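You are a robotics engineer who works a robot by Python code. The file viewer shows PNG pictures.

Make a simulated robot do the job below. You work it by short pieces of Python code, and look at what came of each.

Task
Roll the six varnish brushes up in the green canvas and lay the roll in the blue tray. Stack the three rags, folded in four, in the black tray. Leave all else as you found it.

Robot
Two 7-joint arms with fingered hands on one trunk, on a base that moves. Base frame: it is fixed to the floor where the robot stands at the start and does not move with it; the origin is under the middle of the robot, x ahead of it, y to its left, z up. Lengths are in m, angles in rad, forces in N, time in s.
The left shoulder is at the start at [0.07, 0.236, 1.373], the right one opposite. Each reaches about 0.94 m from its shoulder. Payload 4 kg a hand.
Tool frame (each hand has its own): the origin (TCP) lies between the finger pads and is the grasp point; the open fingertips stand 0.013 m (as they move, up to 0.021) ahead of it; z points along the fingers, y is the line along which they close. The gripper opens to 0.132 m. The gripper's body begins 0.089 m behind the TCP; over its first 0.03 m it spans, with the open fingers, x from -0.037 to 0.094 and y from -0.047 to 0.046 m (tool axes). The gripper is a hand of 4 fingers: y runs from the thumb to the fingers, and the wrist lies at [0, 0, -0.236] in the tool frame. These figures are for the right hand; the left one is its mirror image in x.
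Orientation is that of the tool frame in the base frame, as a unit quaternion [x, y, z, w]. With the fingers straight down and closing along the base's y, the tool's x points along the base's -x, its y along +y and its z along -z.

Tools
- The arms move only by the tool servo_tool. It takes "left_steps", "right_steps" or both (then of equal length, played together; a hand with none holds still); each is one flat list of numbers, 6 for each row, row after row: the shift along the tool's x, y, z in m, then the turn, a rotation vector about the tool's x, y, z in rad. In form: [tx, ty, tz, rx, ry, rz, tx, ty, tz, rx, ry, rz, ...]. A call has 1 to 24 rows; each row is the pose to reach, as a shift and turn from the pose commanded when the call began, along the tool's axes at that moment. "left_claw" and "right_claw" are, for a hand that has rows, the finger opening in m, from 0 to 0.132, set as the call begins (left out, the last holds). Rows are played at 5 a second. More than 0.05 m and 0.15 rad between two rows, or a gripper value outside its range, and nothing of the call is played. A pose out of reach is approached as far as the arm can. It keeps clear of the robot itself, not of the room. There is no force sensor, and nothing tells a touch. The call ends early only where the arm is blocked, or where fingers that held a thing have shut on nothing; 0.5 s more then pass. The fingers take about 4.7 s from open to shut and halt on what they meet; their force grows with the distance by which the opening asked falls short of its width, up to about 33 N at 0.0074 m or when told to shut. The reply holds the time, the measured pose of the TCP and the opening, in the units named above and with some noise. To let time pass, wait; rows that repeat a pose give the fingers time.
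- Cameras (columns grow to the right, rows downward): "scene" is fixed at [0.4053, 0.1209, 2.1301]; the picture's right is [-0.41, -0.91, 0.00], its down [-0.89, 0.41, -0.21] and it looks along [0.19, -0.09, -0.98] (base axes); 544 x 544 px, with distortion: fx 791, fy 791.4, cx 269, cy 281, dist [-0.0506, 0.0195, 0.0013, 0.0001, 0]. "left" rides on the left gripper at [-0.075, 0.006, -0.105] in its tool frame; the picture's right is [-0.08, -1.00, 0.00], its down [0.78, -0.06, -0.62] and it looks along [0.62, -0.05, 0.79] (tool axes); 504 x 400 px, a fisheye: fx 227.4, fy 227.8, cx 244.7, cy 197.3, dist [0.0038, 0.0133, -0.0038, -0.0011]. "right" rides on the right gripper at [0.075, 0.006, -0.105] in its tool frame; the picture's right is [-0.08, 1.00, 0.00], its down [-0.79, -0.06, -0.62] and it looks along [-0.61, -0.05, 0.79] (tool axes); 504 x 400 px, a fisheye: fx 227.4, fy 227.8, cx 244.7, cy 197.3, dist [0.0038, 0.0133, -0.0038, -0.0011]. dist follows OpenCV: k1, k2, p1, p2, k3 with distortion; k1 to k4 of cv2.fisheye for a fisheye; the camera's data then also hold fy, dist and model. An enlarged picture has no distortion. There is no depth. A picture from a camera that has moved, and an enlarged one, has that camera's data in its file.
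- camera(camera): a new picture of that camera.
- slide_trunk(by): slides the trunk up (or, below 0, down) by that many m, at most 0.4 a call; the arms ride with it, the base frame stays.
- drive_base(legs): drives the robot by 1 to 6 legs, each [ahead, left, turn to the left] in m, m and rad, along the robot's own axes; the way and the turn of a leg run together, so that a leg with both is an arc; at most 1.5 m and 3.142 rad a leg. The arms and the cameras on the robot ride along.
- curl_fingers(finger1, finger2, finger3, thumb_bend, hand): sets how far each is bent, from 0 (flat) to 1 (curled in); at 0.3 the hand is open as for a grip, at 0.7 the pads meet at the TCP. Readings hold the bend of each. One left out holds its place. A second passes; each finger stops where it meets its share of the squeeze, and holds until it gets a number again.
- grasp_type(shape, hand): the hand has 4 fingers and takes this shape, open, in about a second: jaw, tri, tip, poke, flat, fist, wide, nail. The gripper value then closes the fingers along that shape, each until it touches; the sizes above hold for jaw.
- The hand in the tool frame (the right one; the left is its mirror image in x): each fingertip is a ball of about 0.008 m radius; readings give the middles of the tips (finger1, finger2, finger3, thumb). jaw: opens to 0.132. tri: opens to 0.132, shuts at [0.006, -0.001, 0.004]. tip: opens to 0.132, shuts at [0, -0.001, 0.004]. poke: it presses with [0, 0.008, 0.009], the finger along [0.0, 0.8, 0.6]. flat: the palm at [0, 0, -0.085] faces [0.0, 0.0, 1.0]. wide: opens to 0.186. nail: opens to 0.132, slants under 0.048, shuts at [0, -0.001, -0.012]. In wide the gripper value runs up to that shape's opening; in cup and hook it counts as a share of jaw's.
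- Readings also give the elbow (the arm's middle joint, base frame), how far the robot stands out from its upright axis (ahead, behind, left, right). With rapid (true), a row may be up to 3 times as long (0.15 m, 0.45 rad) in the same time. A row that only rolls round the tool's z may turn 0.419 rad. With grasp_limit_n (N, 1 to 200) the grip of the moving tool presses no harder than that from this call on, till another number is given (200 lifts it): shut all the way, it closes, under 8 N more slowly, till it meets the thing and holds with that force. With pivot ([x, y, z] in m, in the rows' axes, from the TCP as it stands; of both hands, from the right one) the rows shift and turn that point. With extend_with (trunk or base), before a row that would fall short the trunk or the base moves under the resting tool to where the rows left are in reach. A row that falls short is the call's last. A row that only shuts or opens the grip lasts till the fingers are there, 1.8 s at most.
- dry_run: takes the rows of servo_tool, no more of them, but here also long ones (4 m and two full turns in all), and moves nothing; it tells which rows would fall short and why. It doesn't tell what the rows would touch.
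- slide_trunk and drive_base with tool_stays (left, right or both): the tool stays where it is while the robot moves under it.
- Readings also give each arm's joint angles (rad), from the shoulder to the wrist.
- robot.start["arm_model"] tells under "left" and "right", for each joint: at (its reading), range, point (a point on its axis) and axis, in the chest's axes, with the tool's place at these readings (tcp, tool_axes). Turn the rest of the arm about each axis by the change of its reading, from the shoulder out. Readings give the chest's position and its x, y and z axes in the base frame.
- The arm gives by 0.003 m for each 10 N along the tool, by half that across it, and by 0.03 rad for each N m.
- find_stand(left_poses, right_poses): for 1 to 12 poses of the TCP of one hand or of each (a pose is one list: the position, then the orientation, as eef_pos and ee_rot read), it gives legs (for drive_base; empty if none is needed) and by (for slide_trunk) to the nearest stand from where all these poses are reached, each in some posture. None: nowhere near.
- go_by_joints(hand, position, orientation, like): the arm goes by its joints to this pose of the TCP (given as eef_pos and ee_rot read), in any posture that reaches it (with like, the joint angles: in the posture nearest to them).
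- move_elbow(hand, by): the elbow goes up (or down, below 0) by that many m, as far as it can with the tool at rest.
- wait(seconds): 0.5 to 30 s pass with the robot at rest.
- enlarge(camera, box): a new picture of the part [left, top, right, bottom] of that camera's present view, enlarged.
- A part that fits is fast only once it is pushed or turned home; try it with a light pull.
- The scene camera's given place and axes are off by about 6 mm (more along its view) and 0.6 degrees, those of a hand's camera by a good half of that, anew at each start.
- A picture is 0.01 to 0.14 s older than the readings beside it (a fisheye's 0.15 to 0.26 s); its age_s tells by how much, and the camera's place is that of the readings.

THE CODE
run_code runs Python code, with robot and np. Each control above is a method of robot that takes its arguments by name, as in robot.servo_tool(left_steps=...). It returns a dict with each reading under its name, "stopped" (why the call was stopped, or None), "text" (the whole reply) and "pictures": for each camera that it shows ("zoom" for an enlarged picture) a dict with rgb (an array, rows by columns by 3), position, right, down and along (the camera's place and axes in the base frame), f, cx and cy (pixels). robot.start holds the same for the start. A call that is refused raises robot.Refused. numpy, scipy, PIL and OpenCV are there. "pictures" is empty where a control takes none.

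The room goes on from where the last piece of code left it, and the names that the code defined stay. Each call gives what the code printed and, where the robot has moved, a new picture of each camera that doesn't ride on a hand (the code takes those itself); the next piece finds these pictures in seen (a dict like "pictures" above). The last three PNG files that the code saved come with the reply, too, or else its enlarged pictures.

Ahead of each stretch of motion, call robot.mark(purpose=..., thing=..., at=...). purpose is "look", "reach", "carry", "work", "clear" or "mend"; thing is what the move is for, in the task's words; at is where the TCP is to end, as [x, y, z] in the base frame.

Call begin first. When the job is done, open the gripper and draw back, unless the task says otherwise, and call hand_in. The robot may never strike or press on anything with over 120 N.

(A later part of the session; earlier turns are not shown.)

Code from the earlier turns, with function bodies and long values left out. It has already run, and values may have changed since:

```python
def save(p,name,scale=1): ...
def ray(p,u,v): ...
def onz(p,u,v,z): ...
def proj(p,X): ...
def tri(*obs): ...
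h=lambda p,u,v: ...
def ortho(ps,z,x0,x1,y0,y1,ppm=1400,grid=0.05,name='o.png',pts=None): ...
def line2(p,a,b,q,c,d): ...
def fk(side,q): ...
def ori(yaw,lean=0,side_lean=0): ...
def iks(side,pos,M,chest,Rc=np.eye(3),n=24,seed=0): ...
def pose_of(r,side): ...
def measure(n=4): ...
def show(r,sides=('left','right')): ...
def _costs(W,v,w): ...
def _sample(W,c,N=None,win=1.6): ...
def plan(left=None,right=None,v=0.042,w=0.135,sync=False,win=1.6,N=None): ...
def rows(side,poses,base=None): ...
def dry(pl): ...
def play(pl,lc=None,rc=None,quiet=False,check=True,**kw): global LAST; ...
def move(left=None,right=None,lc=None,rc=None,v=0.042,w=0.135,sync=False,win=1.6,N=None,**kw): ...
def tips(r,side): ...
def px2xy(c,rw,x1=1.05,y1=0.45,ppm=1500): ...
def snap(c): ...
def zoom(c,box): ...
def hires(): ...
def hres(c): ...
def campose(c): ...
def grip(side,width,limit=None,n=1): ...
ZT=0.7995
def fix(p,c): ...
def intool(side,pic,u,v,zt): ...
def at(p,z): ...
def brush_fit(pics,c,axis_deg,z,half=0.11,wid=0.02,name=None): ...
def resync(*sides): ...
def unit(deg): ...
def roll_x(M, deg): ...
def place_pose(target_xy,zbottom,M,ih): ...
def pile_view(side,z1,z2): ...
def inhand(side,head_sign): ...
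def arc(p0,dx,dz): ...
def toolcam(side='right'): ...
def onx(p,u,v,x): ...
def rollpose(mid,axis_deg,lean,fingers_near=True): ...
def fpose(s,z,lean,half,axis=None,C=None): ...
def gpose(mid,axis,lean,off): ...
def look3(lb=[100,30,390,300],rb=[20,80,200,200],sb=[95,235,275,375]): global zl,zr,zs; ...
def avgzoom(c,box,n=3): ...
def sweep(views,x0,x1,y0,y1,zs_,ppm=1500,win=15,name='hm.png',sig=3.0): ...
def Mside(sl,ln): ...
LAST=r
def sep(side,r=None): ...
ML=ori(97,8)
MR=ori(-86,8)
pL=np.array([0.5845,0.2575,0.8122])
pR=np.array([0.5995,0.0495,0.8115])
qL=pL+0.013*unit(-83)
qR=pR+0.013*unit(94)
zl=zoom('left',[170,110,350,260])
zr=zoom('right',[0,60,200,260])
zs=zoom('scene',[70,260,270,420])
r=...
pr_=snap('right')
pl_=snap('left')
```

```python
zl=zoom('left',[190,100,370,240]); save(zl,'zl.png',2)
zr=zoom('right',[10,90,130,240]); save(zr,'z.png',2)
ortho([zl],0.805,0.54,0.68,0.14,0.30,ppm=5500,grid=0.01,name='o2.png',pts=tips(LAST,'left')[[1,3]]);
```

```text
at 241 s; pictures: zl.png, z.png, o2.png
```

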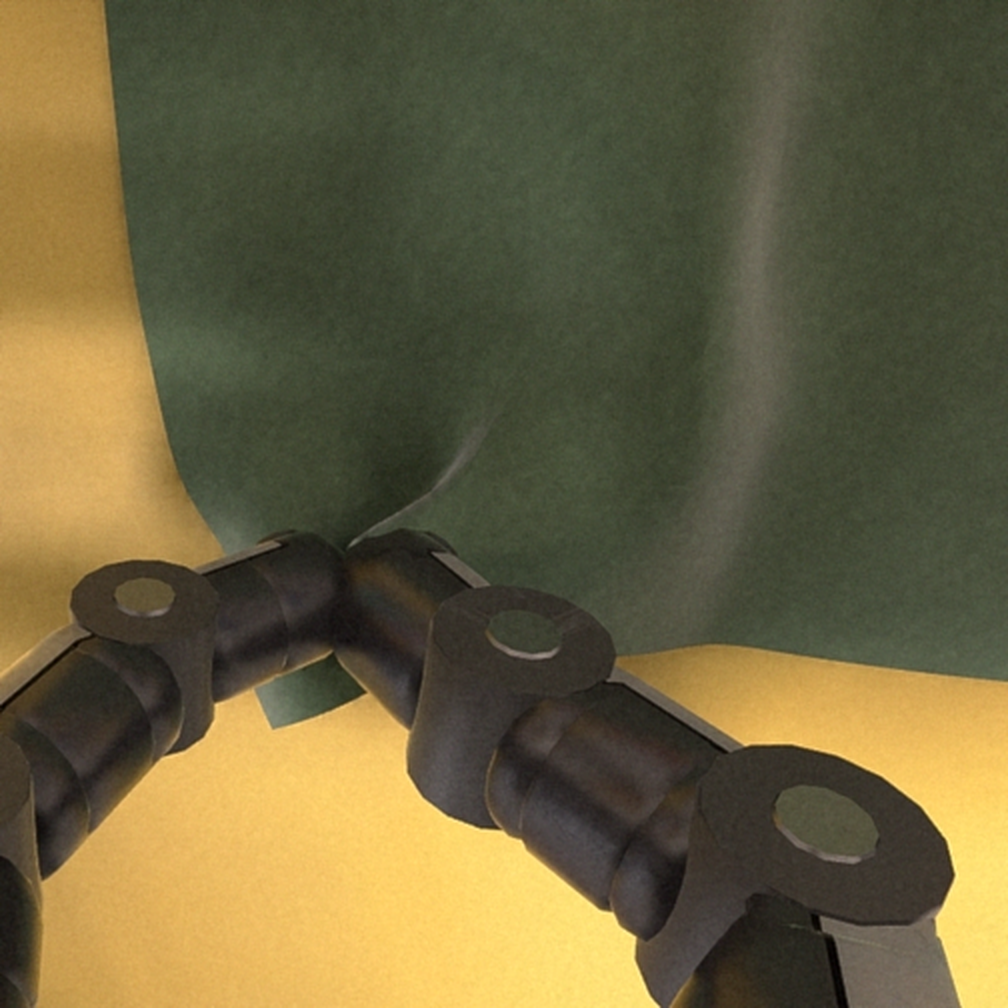

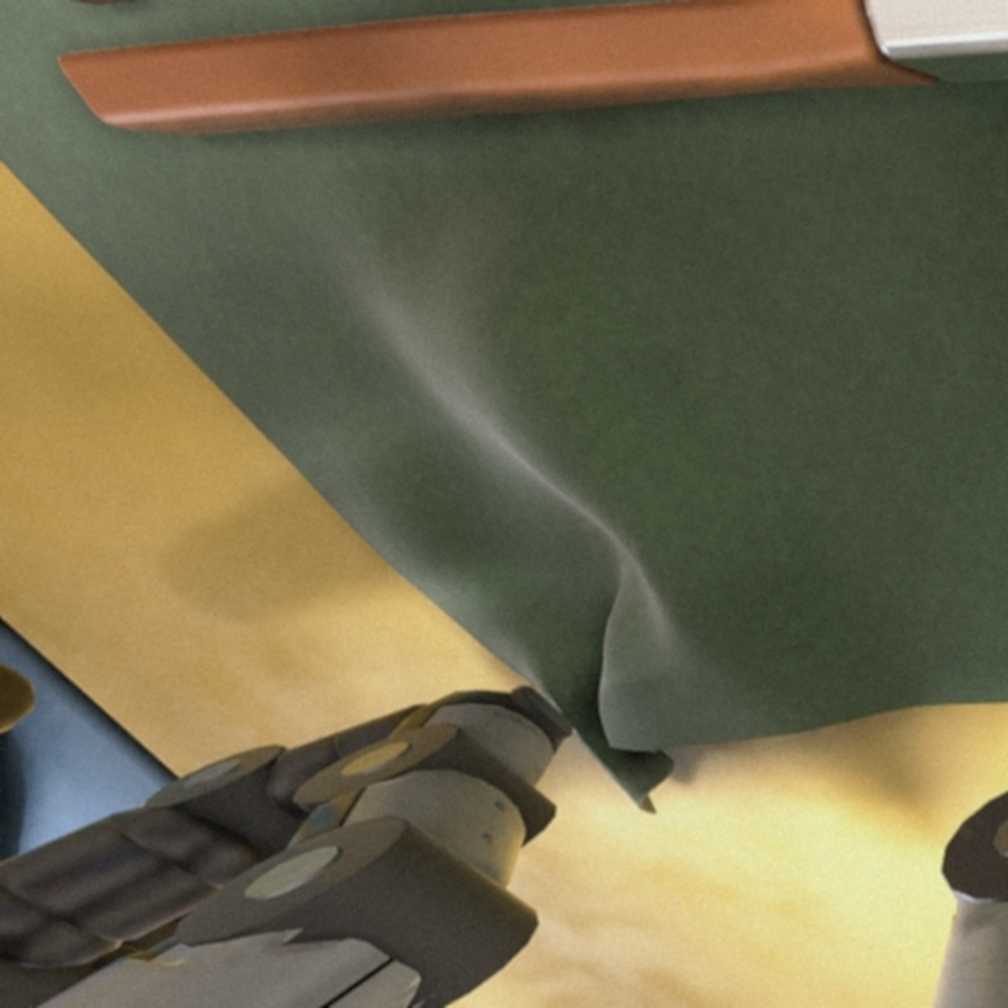

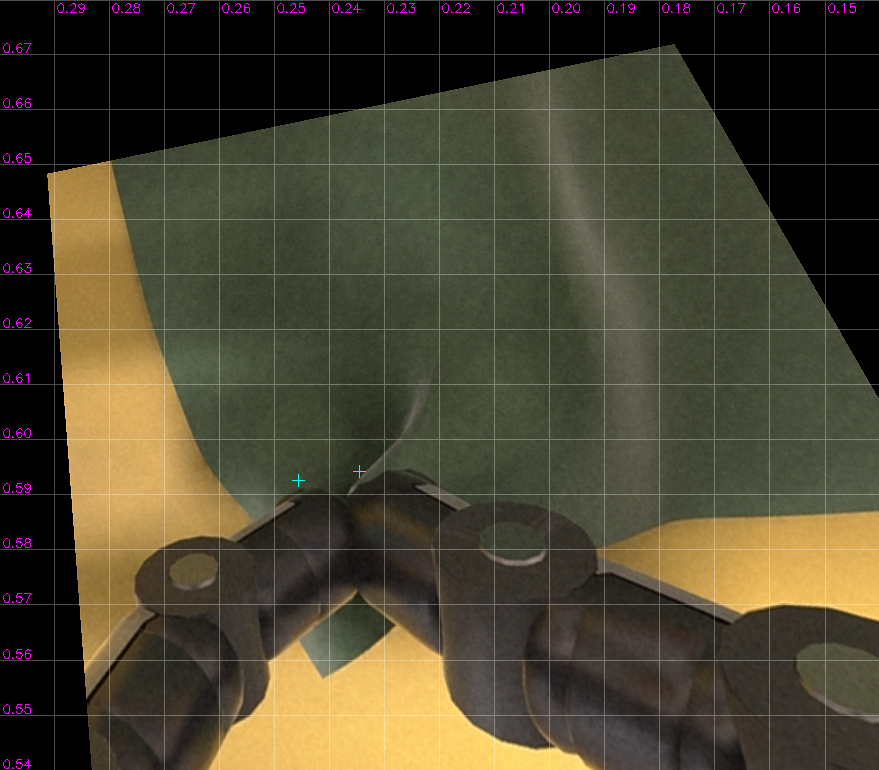

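```python
robot.mark(purpose='mend',thing='green canvas: near left corner, pinch across the ridge',at=[0.594,0.215,0.811])
pL=np.array([0.5935,0.2225,0.8108]); ML=ori(94,8)
r=move([(pL+[0,0.004,0.026],ML,None,6),(pL+[0,0,0.006],None,0.008),(pL,None,0.004)],lc=0.044,win=1.0)
print(tips(r,'left').round(4))
qL=pL+0.008*unit(-86)
r=move([(qL,None,None,7),(qL,None,None,2)],lc=0,win=1.0,grasp_limit_n=20)
print(sep('left'),sep('right'))
zl=zoom('left',[170,110,350,260]); save(zl,'zl.png',1.5)
```

```text
t 243.5 stopped None
  left [0.5937, 0.2213, 0.8137] err mm [ 0.2 -1.2  2.9] rot 0.004 w 0.0456 elbow [0.5398, 0.4681, 1.263] q [1.281, 0.358, -2.042, 1.765, -1.023, -0.511, -1.782]
[[0.607  0.3253 0.8295]
 [0.5919 0.2504 0.8087]
 [0.5616 0.3213 0.823 ]
 [0.5961 0.1895 0.8104]]
t 248.7 stopped None
  left [0.5942, 0.214, 0.8128] err mm [ 0.1 -0.5  2. ] rot 0.004 w 0.0101 elbow [0.542, 0.461, 1.2611] q [1.276, 0.335, -2.035, 1.749, -1.031, -0.508, -1.773]
0.019 0.0163
at 249 s; pictures: scene, zl.png
```

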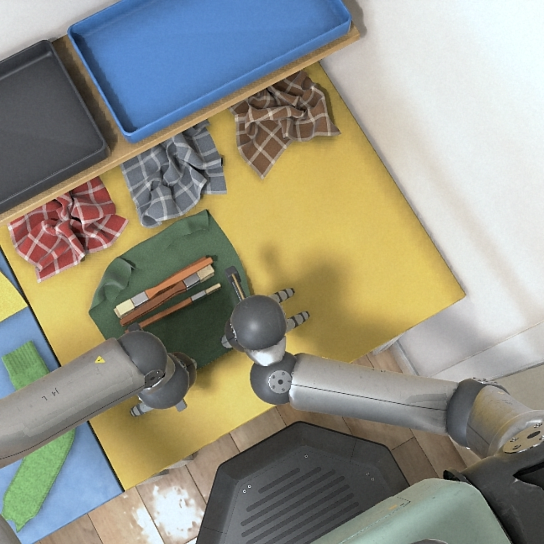

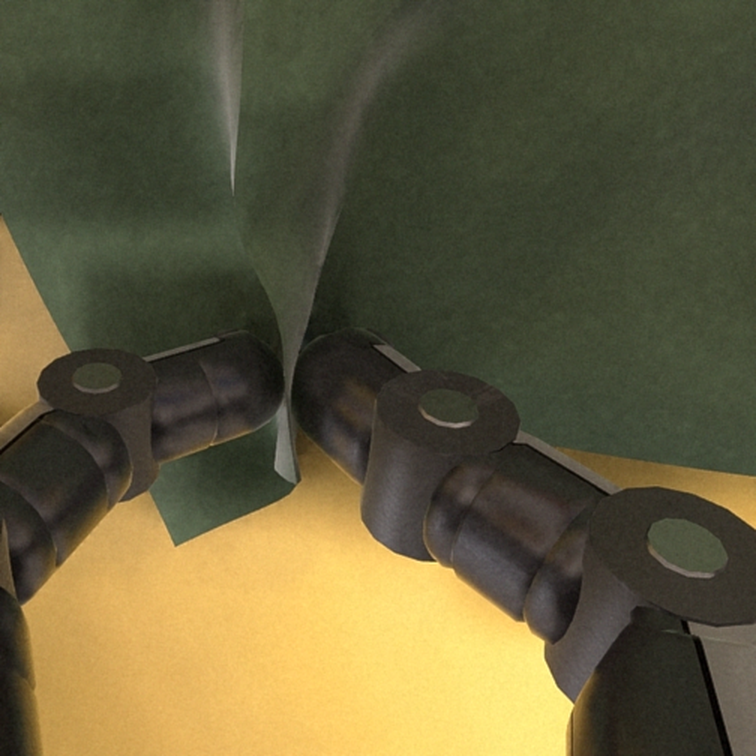

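```python
robot.mark(purpose='work',thing='green canvas: wrap the near flap over the brushes',at=[0.755,0.216,0.826])
def wp(x,z,s,side):
    if side=='left': return ([x-0.004,0.2145+0.006*s,z],ori(94+38*s,8-5*s))
    return ([x+0.004,0.0625+0.002*s,z],ori(-86-38*s,8-5*s))
path=[(0.610,0.840,0.0),(0.630,0.868,0.15),(0.660,0.888,0.4),(0.692,0.894,0.65),(0.722,0.882,0.85),(0.744,0.860,1.0)]
L=[wp(*p,'left') for p in path]; Rr=[wp(*p,'right') for p in path]
pl=plan(L,Rr,v=0.018,sync=True); print(len(pl['left'])); t=dry(pl); print(t)
if 'every row is in reach' in t:
    r=play(pl,check=False)
    print(sep('left'),sep('right'))
    zs=zoom('scene',[70,200,290,420]); pr_=snap('right'); pl_=snap('left');  save(pl_,'zl.png',2); save(pr_,'z.png',2); save(zs,'s.png',2)
```

```text
13
every row is in reach
left fingertips at the last pose, as now bent (base frame): [[0.701, 0.298, 0.856], [0.73, 0.231, 0.857], [0.67, 0.263, 0.853], [0.742, 0.218, 0.858]]
right fingertips at the last pose, as now bent (base frame): [[0.721, -0.019, 0.855], [0.748, 0.063, 0.855], [0.681, 0.004, 0.855], [0.758, 0.077, 0.856]]
t 252.1 stopped None
  left [0.7401, 0.22, 0.8596] err mm [ 0.1 -0.5 -0.4] rot 0.005 w 0.0056 elbow [0.5599, 0.425, 1.2841] q [1.337, 0.234, -1.848, 1.243, -1.15, -0.161, -1.468]
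  right [0.7481, 0.0641, 0.8586] err mm [ 0.1 -0.4 -1.4] rot 0.006 w 0.0 elbow [0.4391, -0.0691, 1.074] q [0.459, -0.059, -0.593, 1.281, 1.15, -1.766, 1.663]
0.0173 0.0163
at 252 s; pictures: scene, zl.png, z.png, s.png
```

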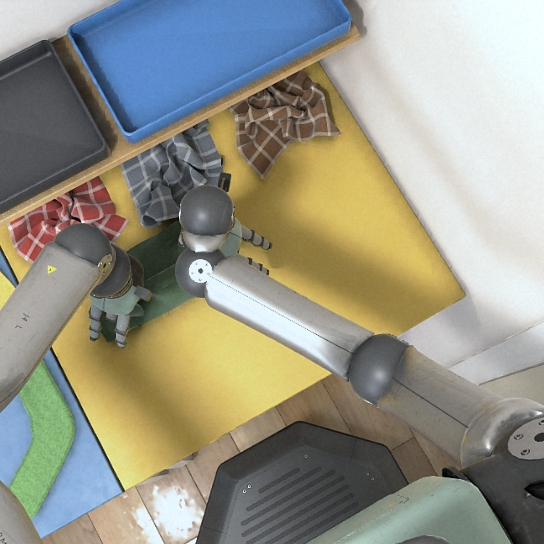

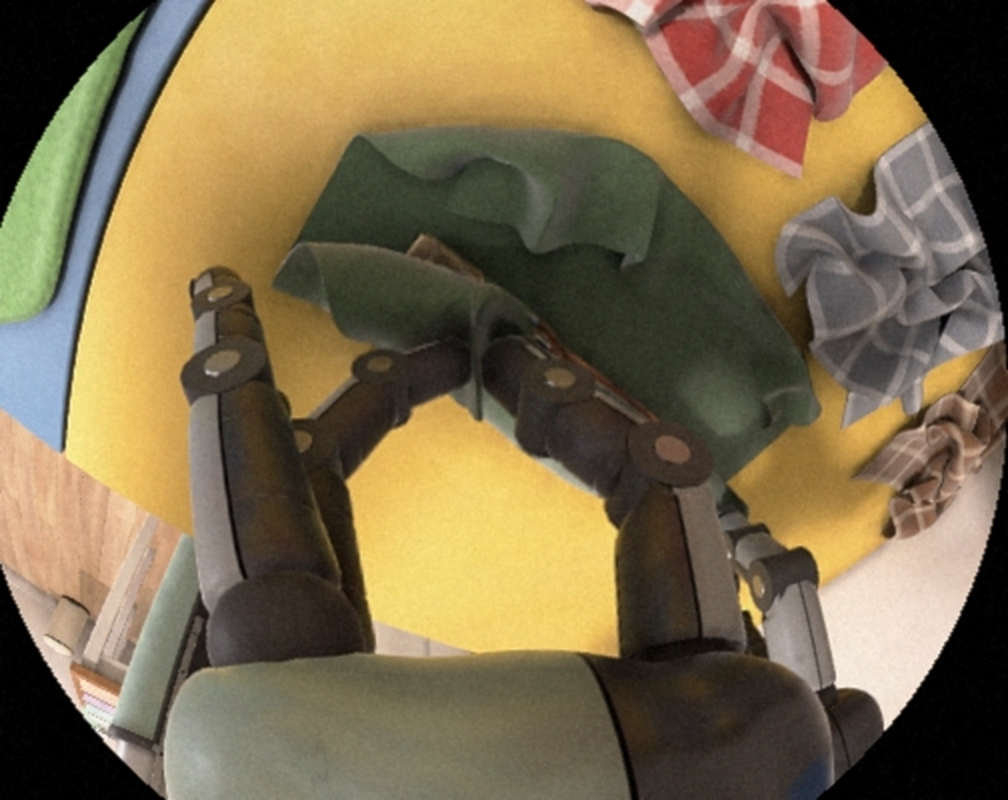

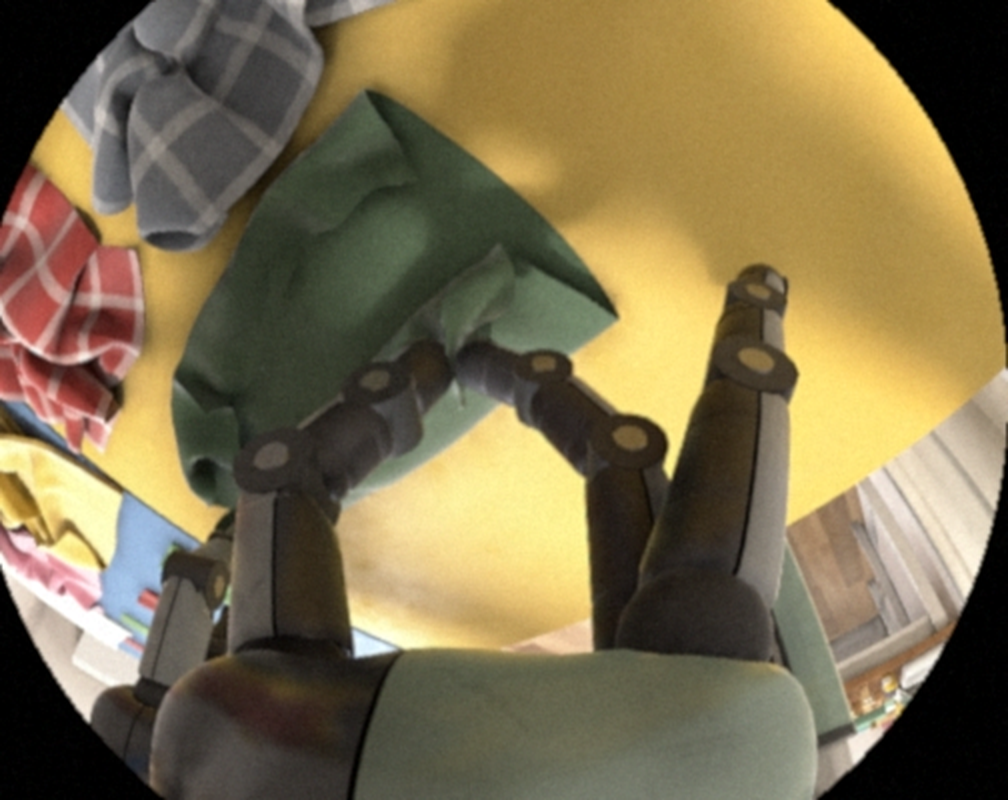

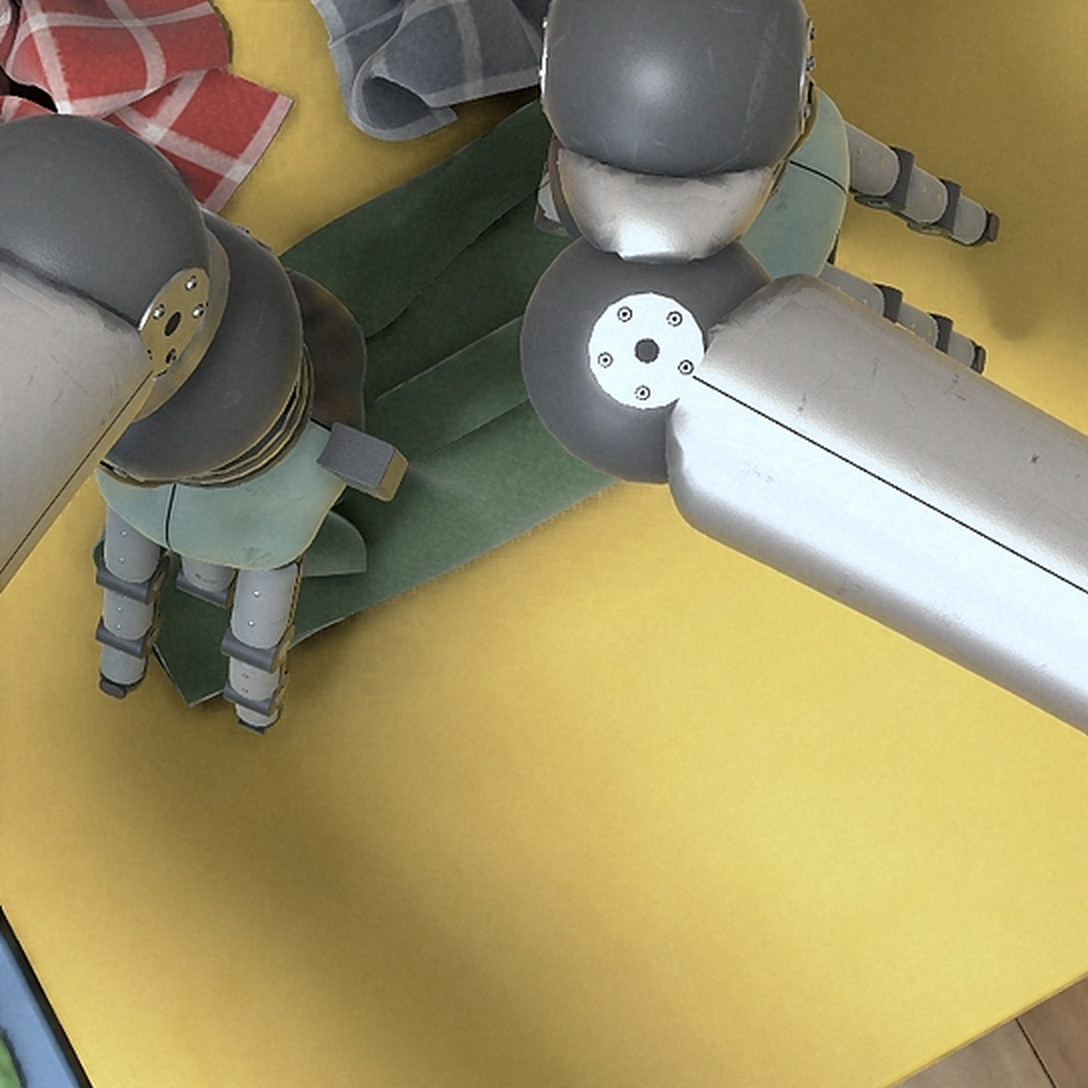

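```python
S=hires(); ortho(S,ZT+0.012,0.62,0.90,-0.04,0.34,ppm=2500,grid=0.02,name='o.png');
zl=zoom('left',[120,50,330,260]); save(zl,'zl.png',2)
zr=zoom('right',[130,40,340,250]); save(zr,'z.png',2)
```

```text
at 253 s; pictures: o.png, zl.png, z.png
```

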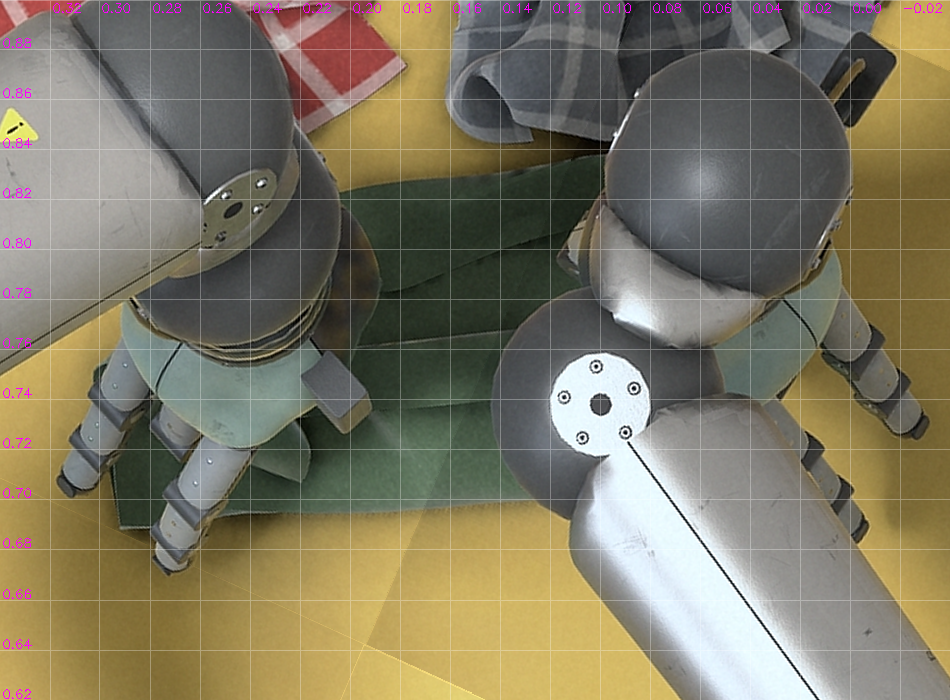

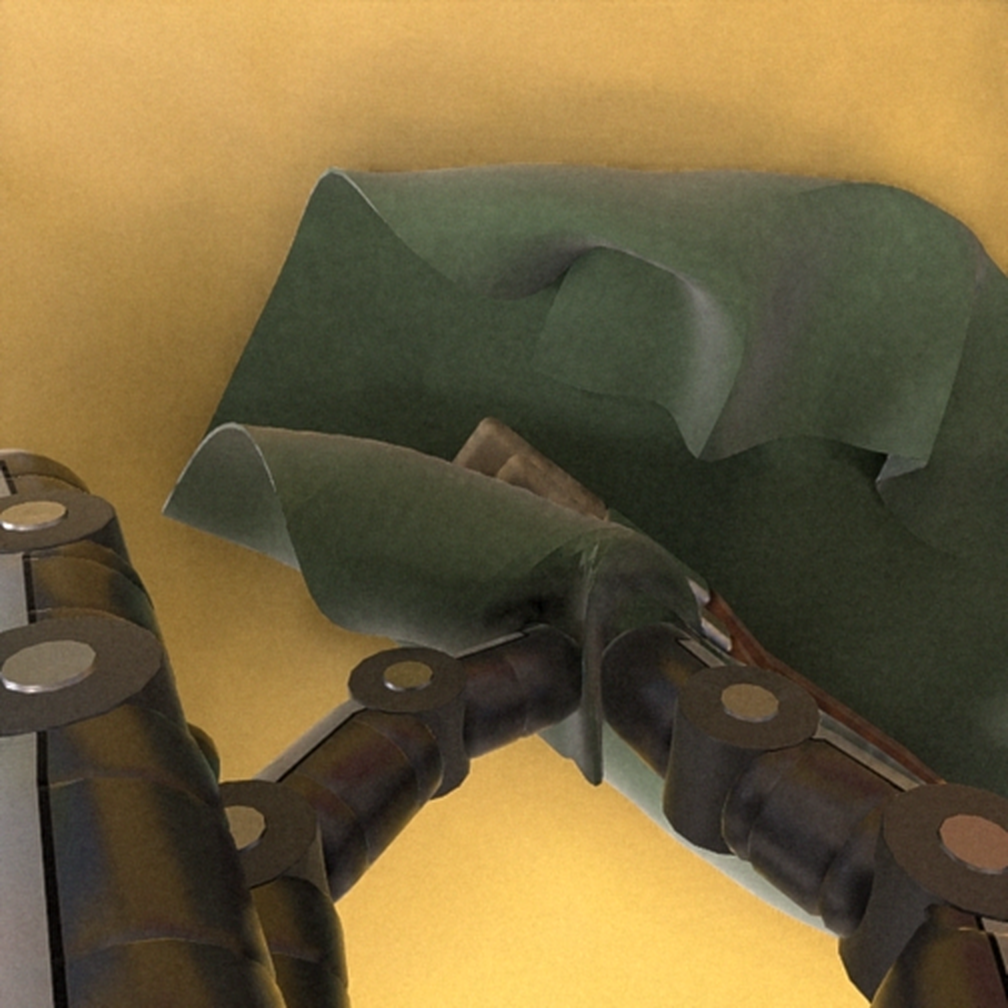

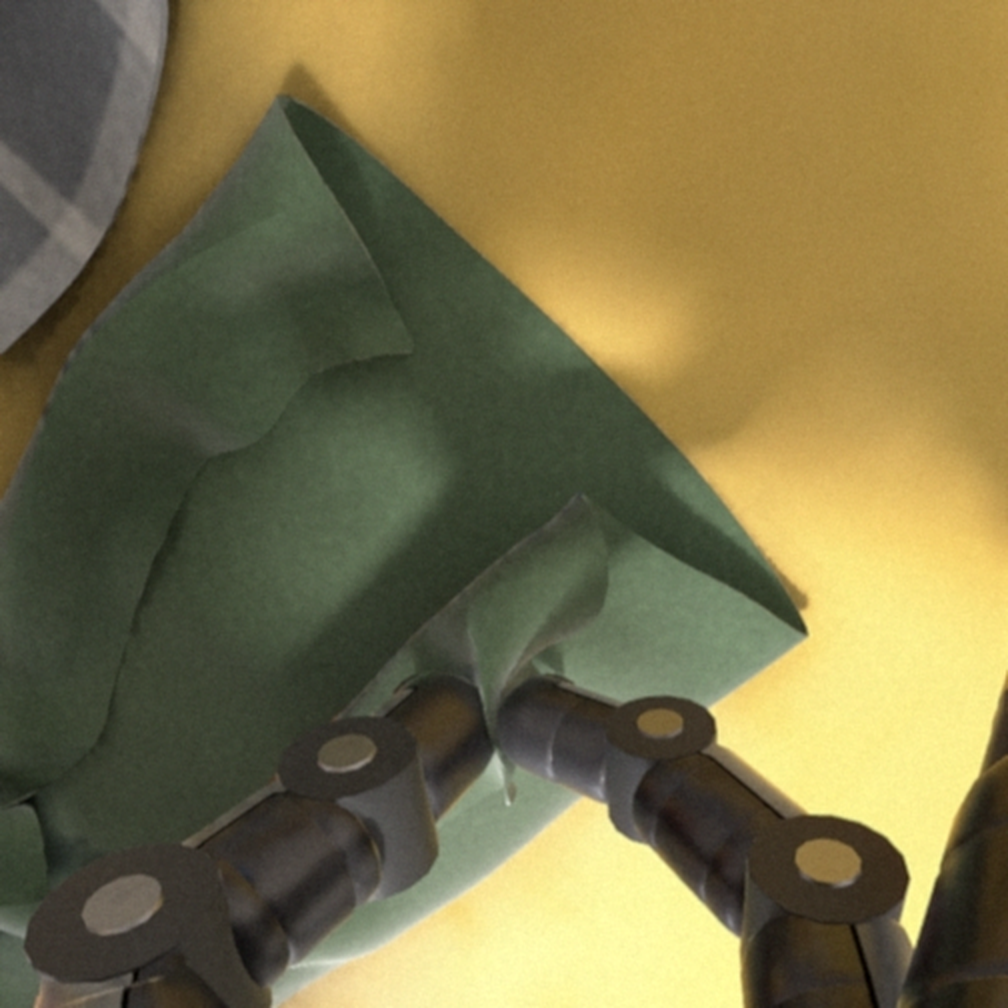

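```python
robot.mark(purpose='work',thing='green canvas: lay the near flap down behind the brushes',at=[0.757,0.222,0.832])
L=[([0.751,0.2215,0.846],ori(114,3)),([0.758,0.222,0.832],ori(92,3))]
Rr=[([0.758,0.064,0.845],ori(-114,3)),([0.764,0.0635,0.828],ori(-100,3))]
r=move(L,Rr,v=0.010,sync=True)
print(sep('left'),sep('right'))
zs=zoom('scene',[70,200,290,420]); save(zs,'s.png',2)
zr=zoom('right',[100,40,360,280]); zl=zoom('left',[100,50,360,290]); save(zl,'zl.png',2); save(zr,'z.png',2)
```

```text
t 254.8 stopped None
  left [0.7585, 0.2208, 0.8317] err mm [ 0.5 -1.2 -0.3] rot 0.004 w 0.0034 elbow [0.567, 0.394, 1.29] q [1.372, 0.138, -2.044, 1.1, -1.005, -0.009, -2.159]
  right [0.7652, 0.063, 0.8277] err mm [ 1.2 -0.5 -0.3] rot 0.007 w 0.0 elbow [0.4278, -0.045, 1.073] q [0.422, -0.15, -0.401, 1.192, 0.881, -1.588, 1.37]
0.0172 0.0163
at 256 s; pictures: scene, s.png, zl.png, z.png
```

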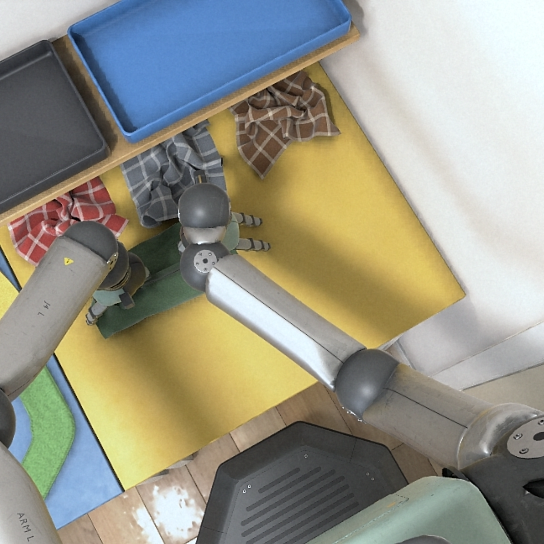

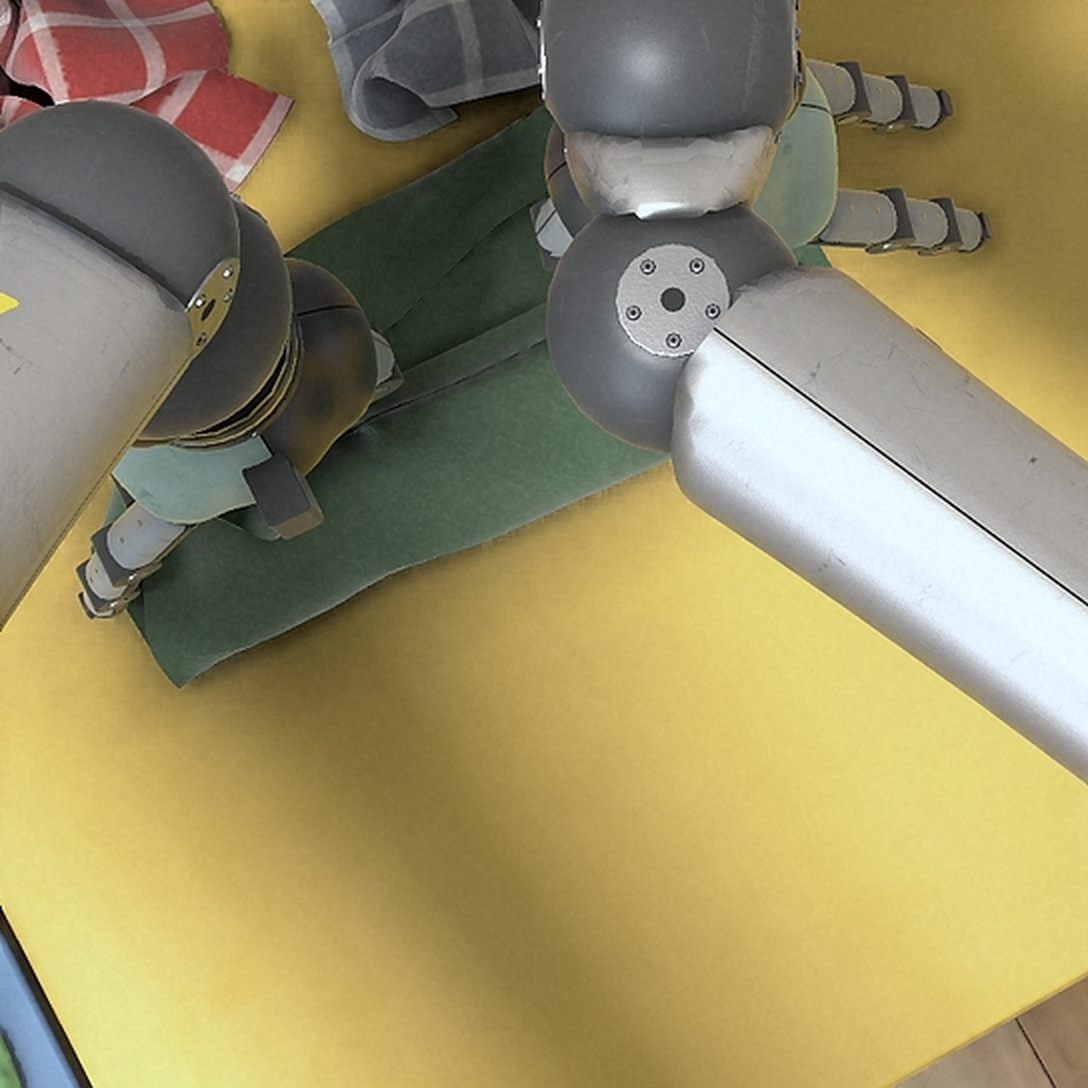

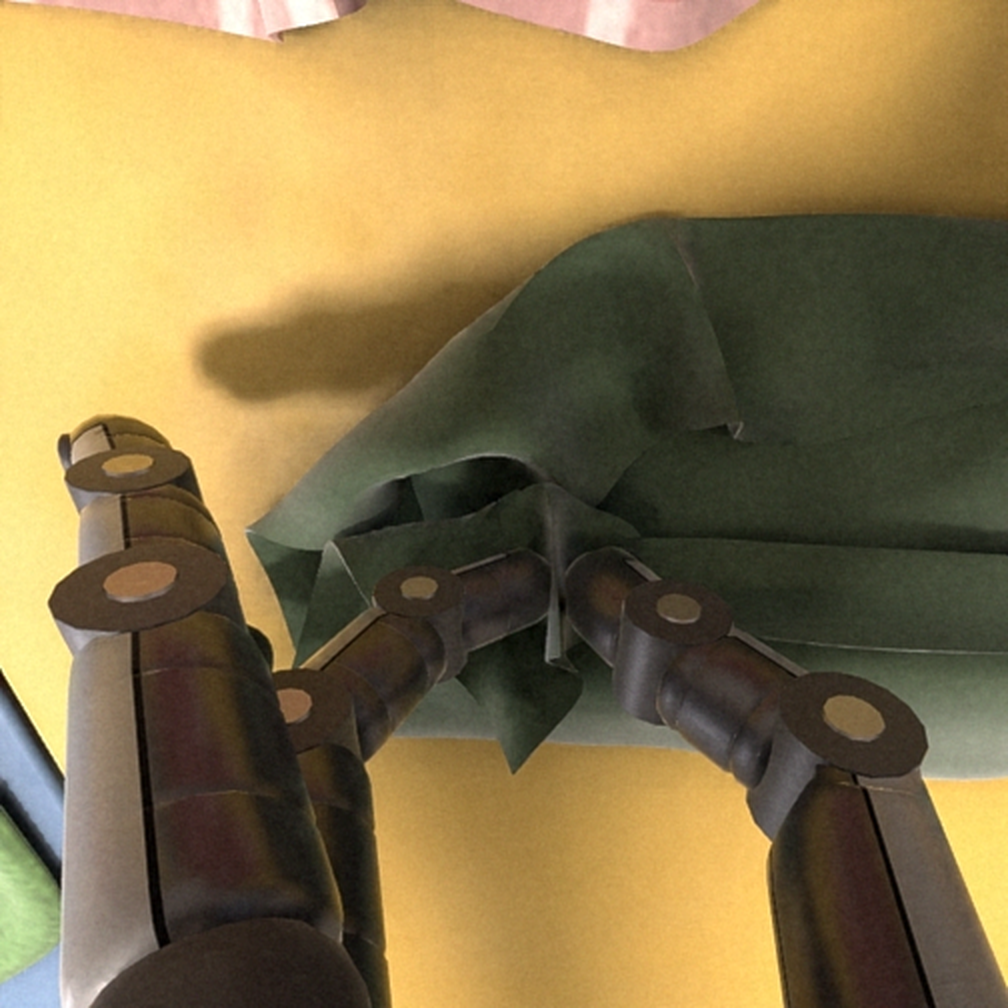

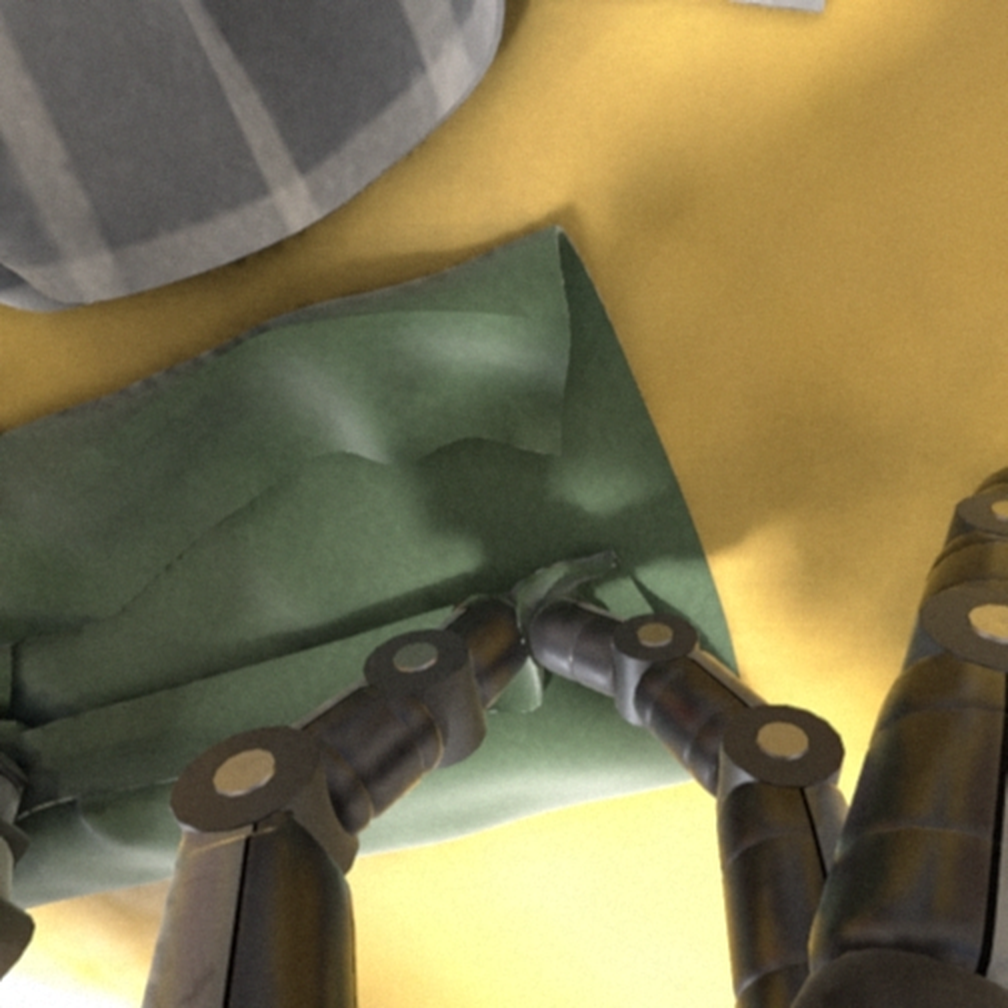

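```python
robot.mark(purpose='reach',thing='green canvas: far edge',at=[0.79,0.245,0.855])
L=[([0.760,0.223,0.830],None,None,3.5),([0.768,0.228,0.850],None,0.012),([0.785,0.243,0.862],ori(94,12),0.016)]
Rr=[([0.766,0.0635,0.826],None,None,3.5),([0.776,0.068,0.848],None,0.012),([0.806,0.088,0.858],ori(-86,10),0.016)]
r=move(L,Rr,lc=0.042,rc=0.042,sync=True)
S=hires(); ortho(S,ZT+0.012,0.62,0.90,-0.04,0.34,ppm=2500,grid=0.02,name='o.png');
zr=zoom('right',[100,60,380,320]); zl=zoom('left',[110,60,390,320]); save(zl,'zl.png',2); save(zr,'z.png',2)
```

```text
t 259.0 stopped None
  left [0.7849, 0.2427, 0.862] err mm [-0.1 -0.3  0. ] rot 0.003 w 0.0409 elbow [0.5651, 0.4311, 1.3109] q [1.433, 0.244, -2.035, 1.276, -0.951, -0.18, -2.089]
  right [0.8068, 0.0875, 0.857] err mm [ 0.8 -0.5 -1. ] rot 0.004 w 0.0431 elbow [0.4399, -0.0349, 1.082] q [0.469, -0.176, -0.405, 1.189, 0.761, -1.508, 1.255]
at 259 s; pictures: scene, o.png, zl.png, z.png
```

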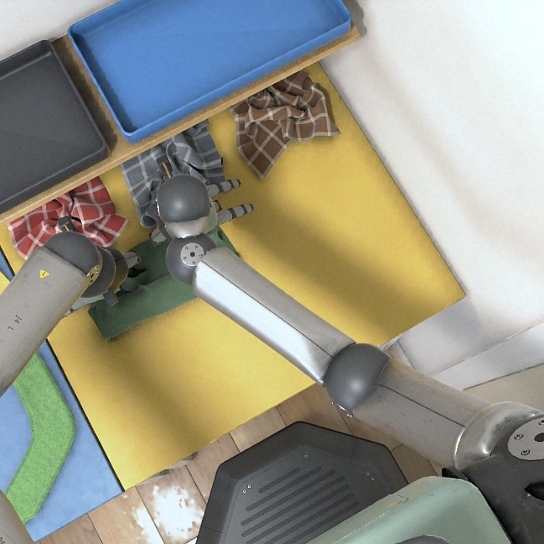

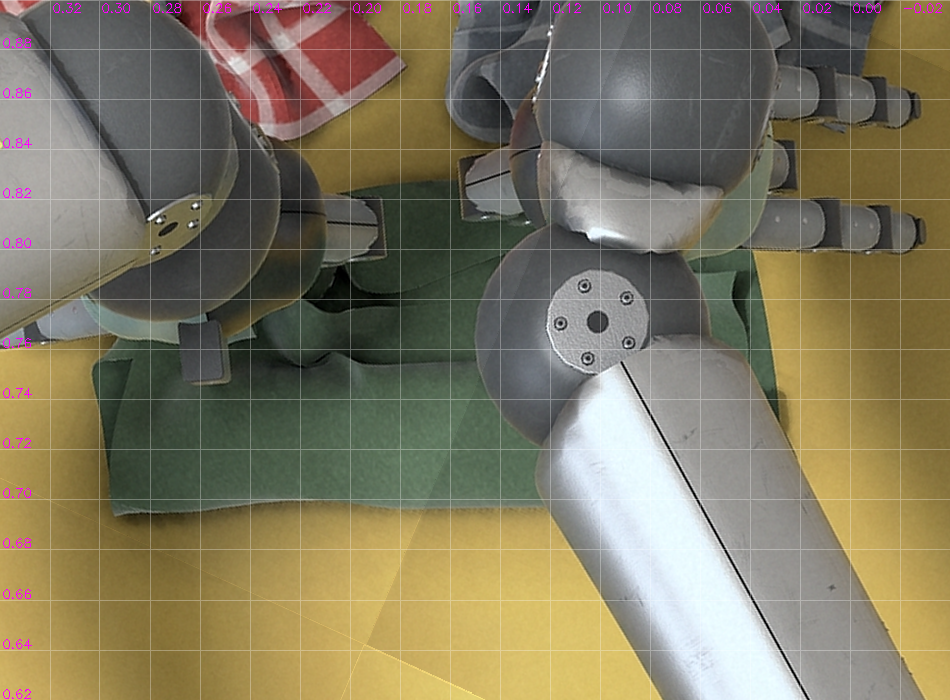

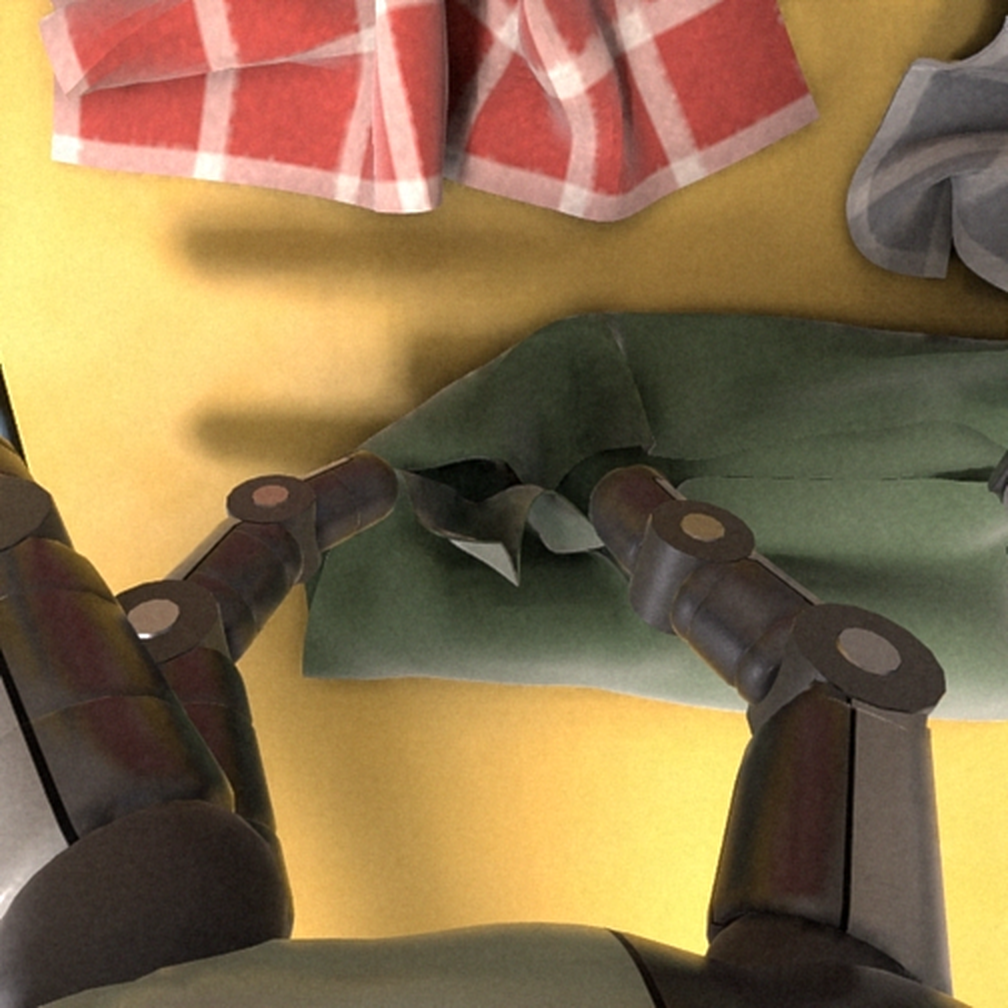

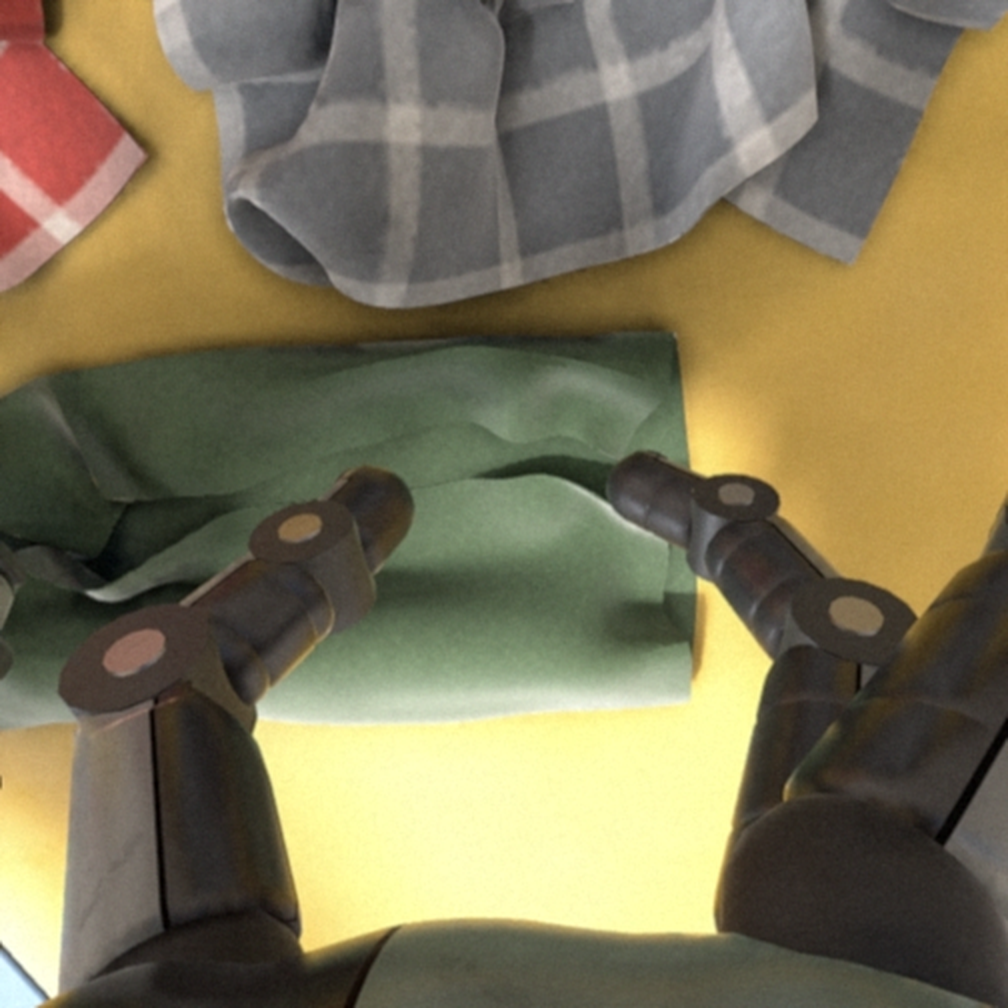

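```python
zl=avgzoom('left',[170,110,350,270]); zr=avgzoom('right',[170,110,350,270]); zr2=avgzoom('right',[20,110,200,290])
for p in (zl,zr,zr2):
    p['rgb']=np.clip((p['rgb'].astype(float)/255)**0.7*255*1.1,0,255).astype(np.uint8)
ortho([zl],0.812,0.72,0.86,0.16,0.32,ppm=6000,grid=0.01,name='o.png');
ortho([zr],0.808,0.73,0.87,0.01,0.17,ppm=6000,grid=0.01,name='o2.png');
save(zr2,'z.png',2)
```

```text
at 259 s; pictures: o.png, o2.png, z.png
```

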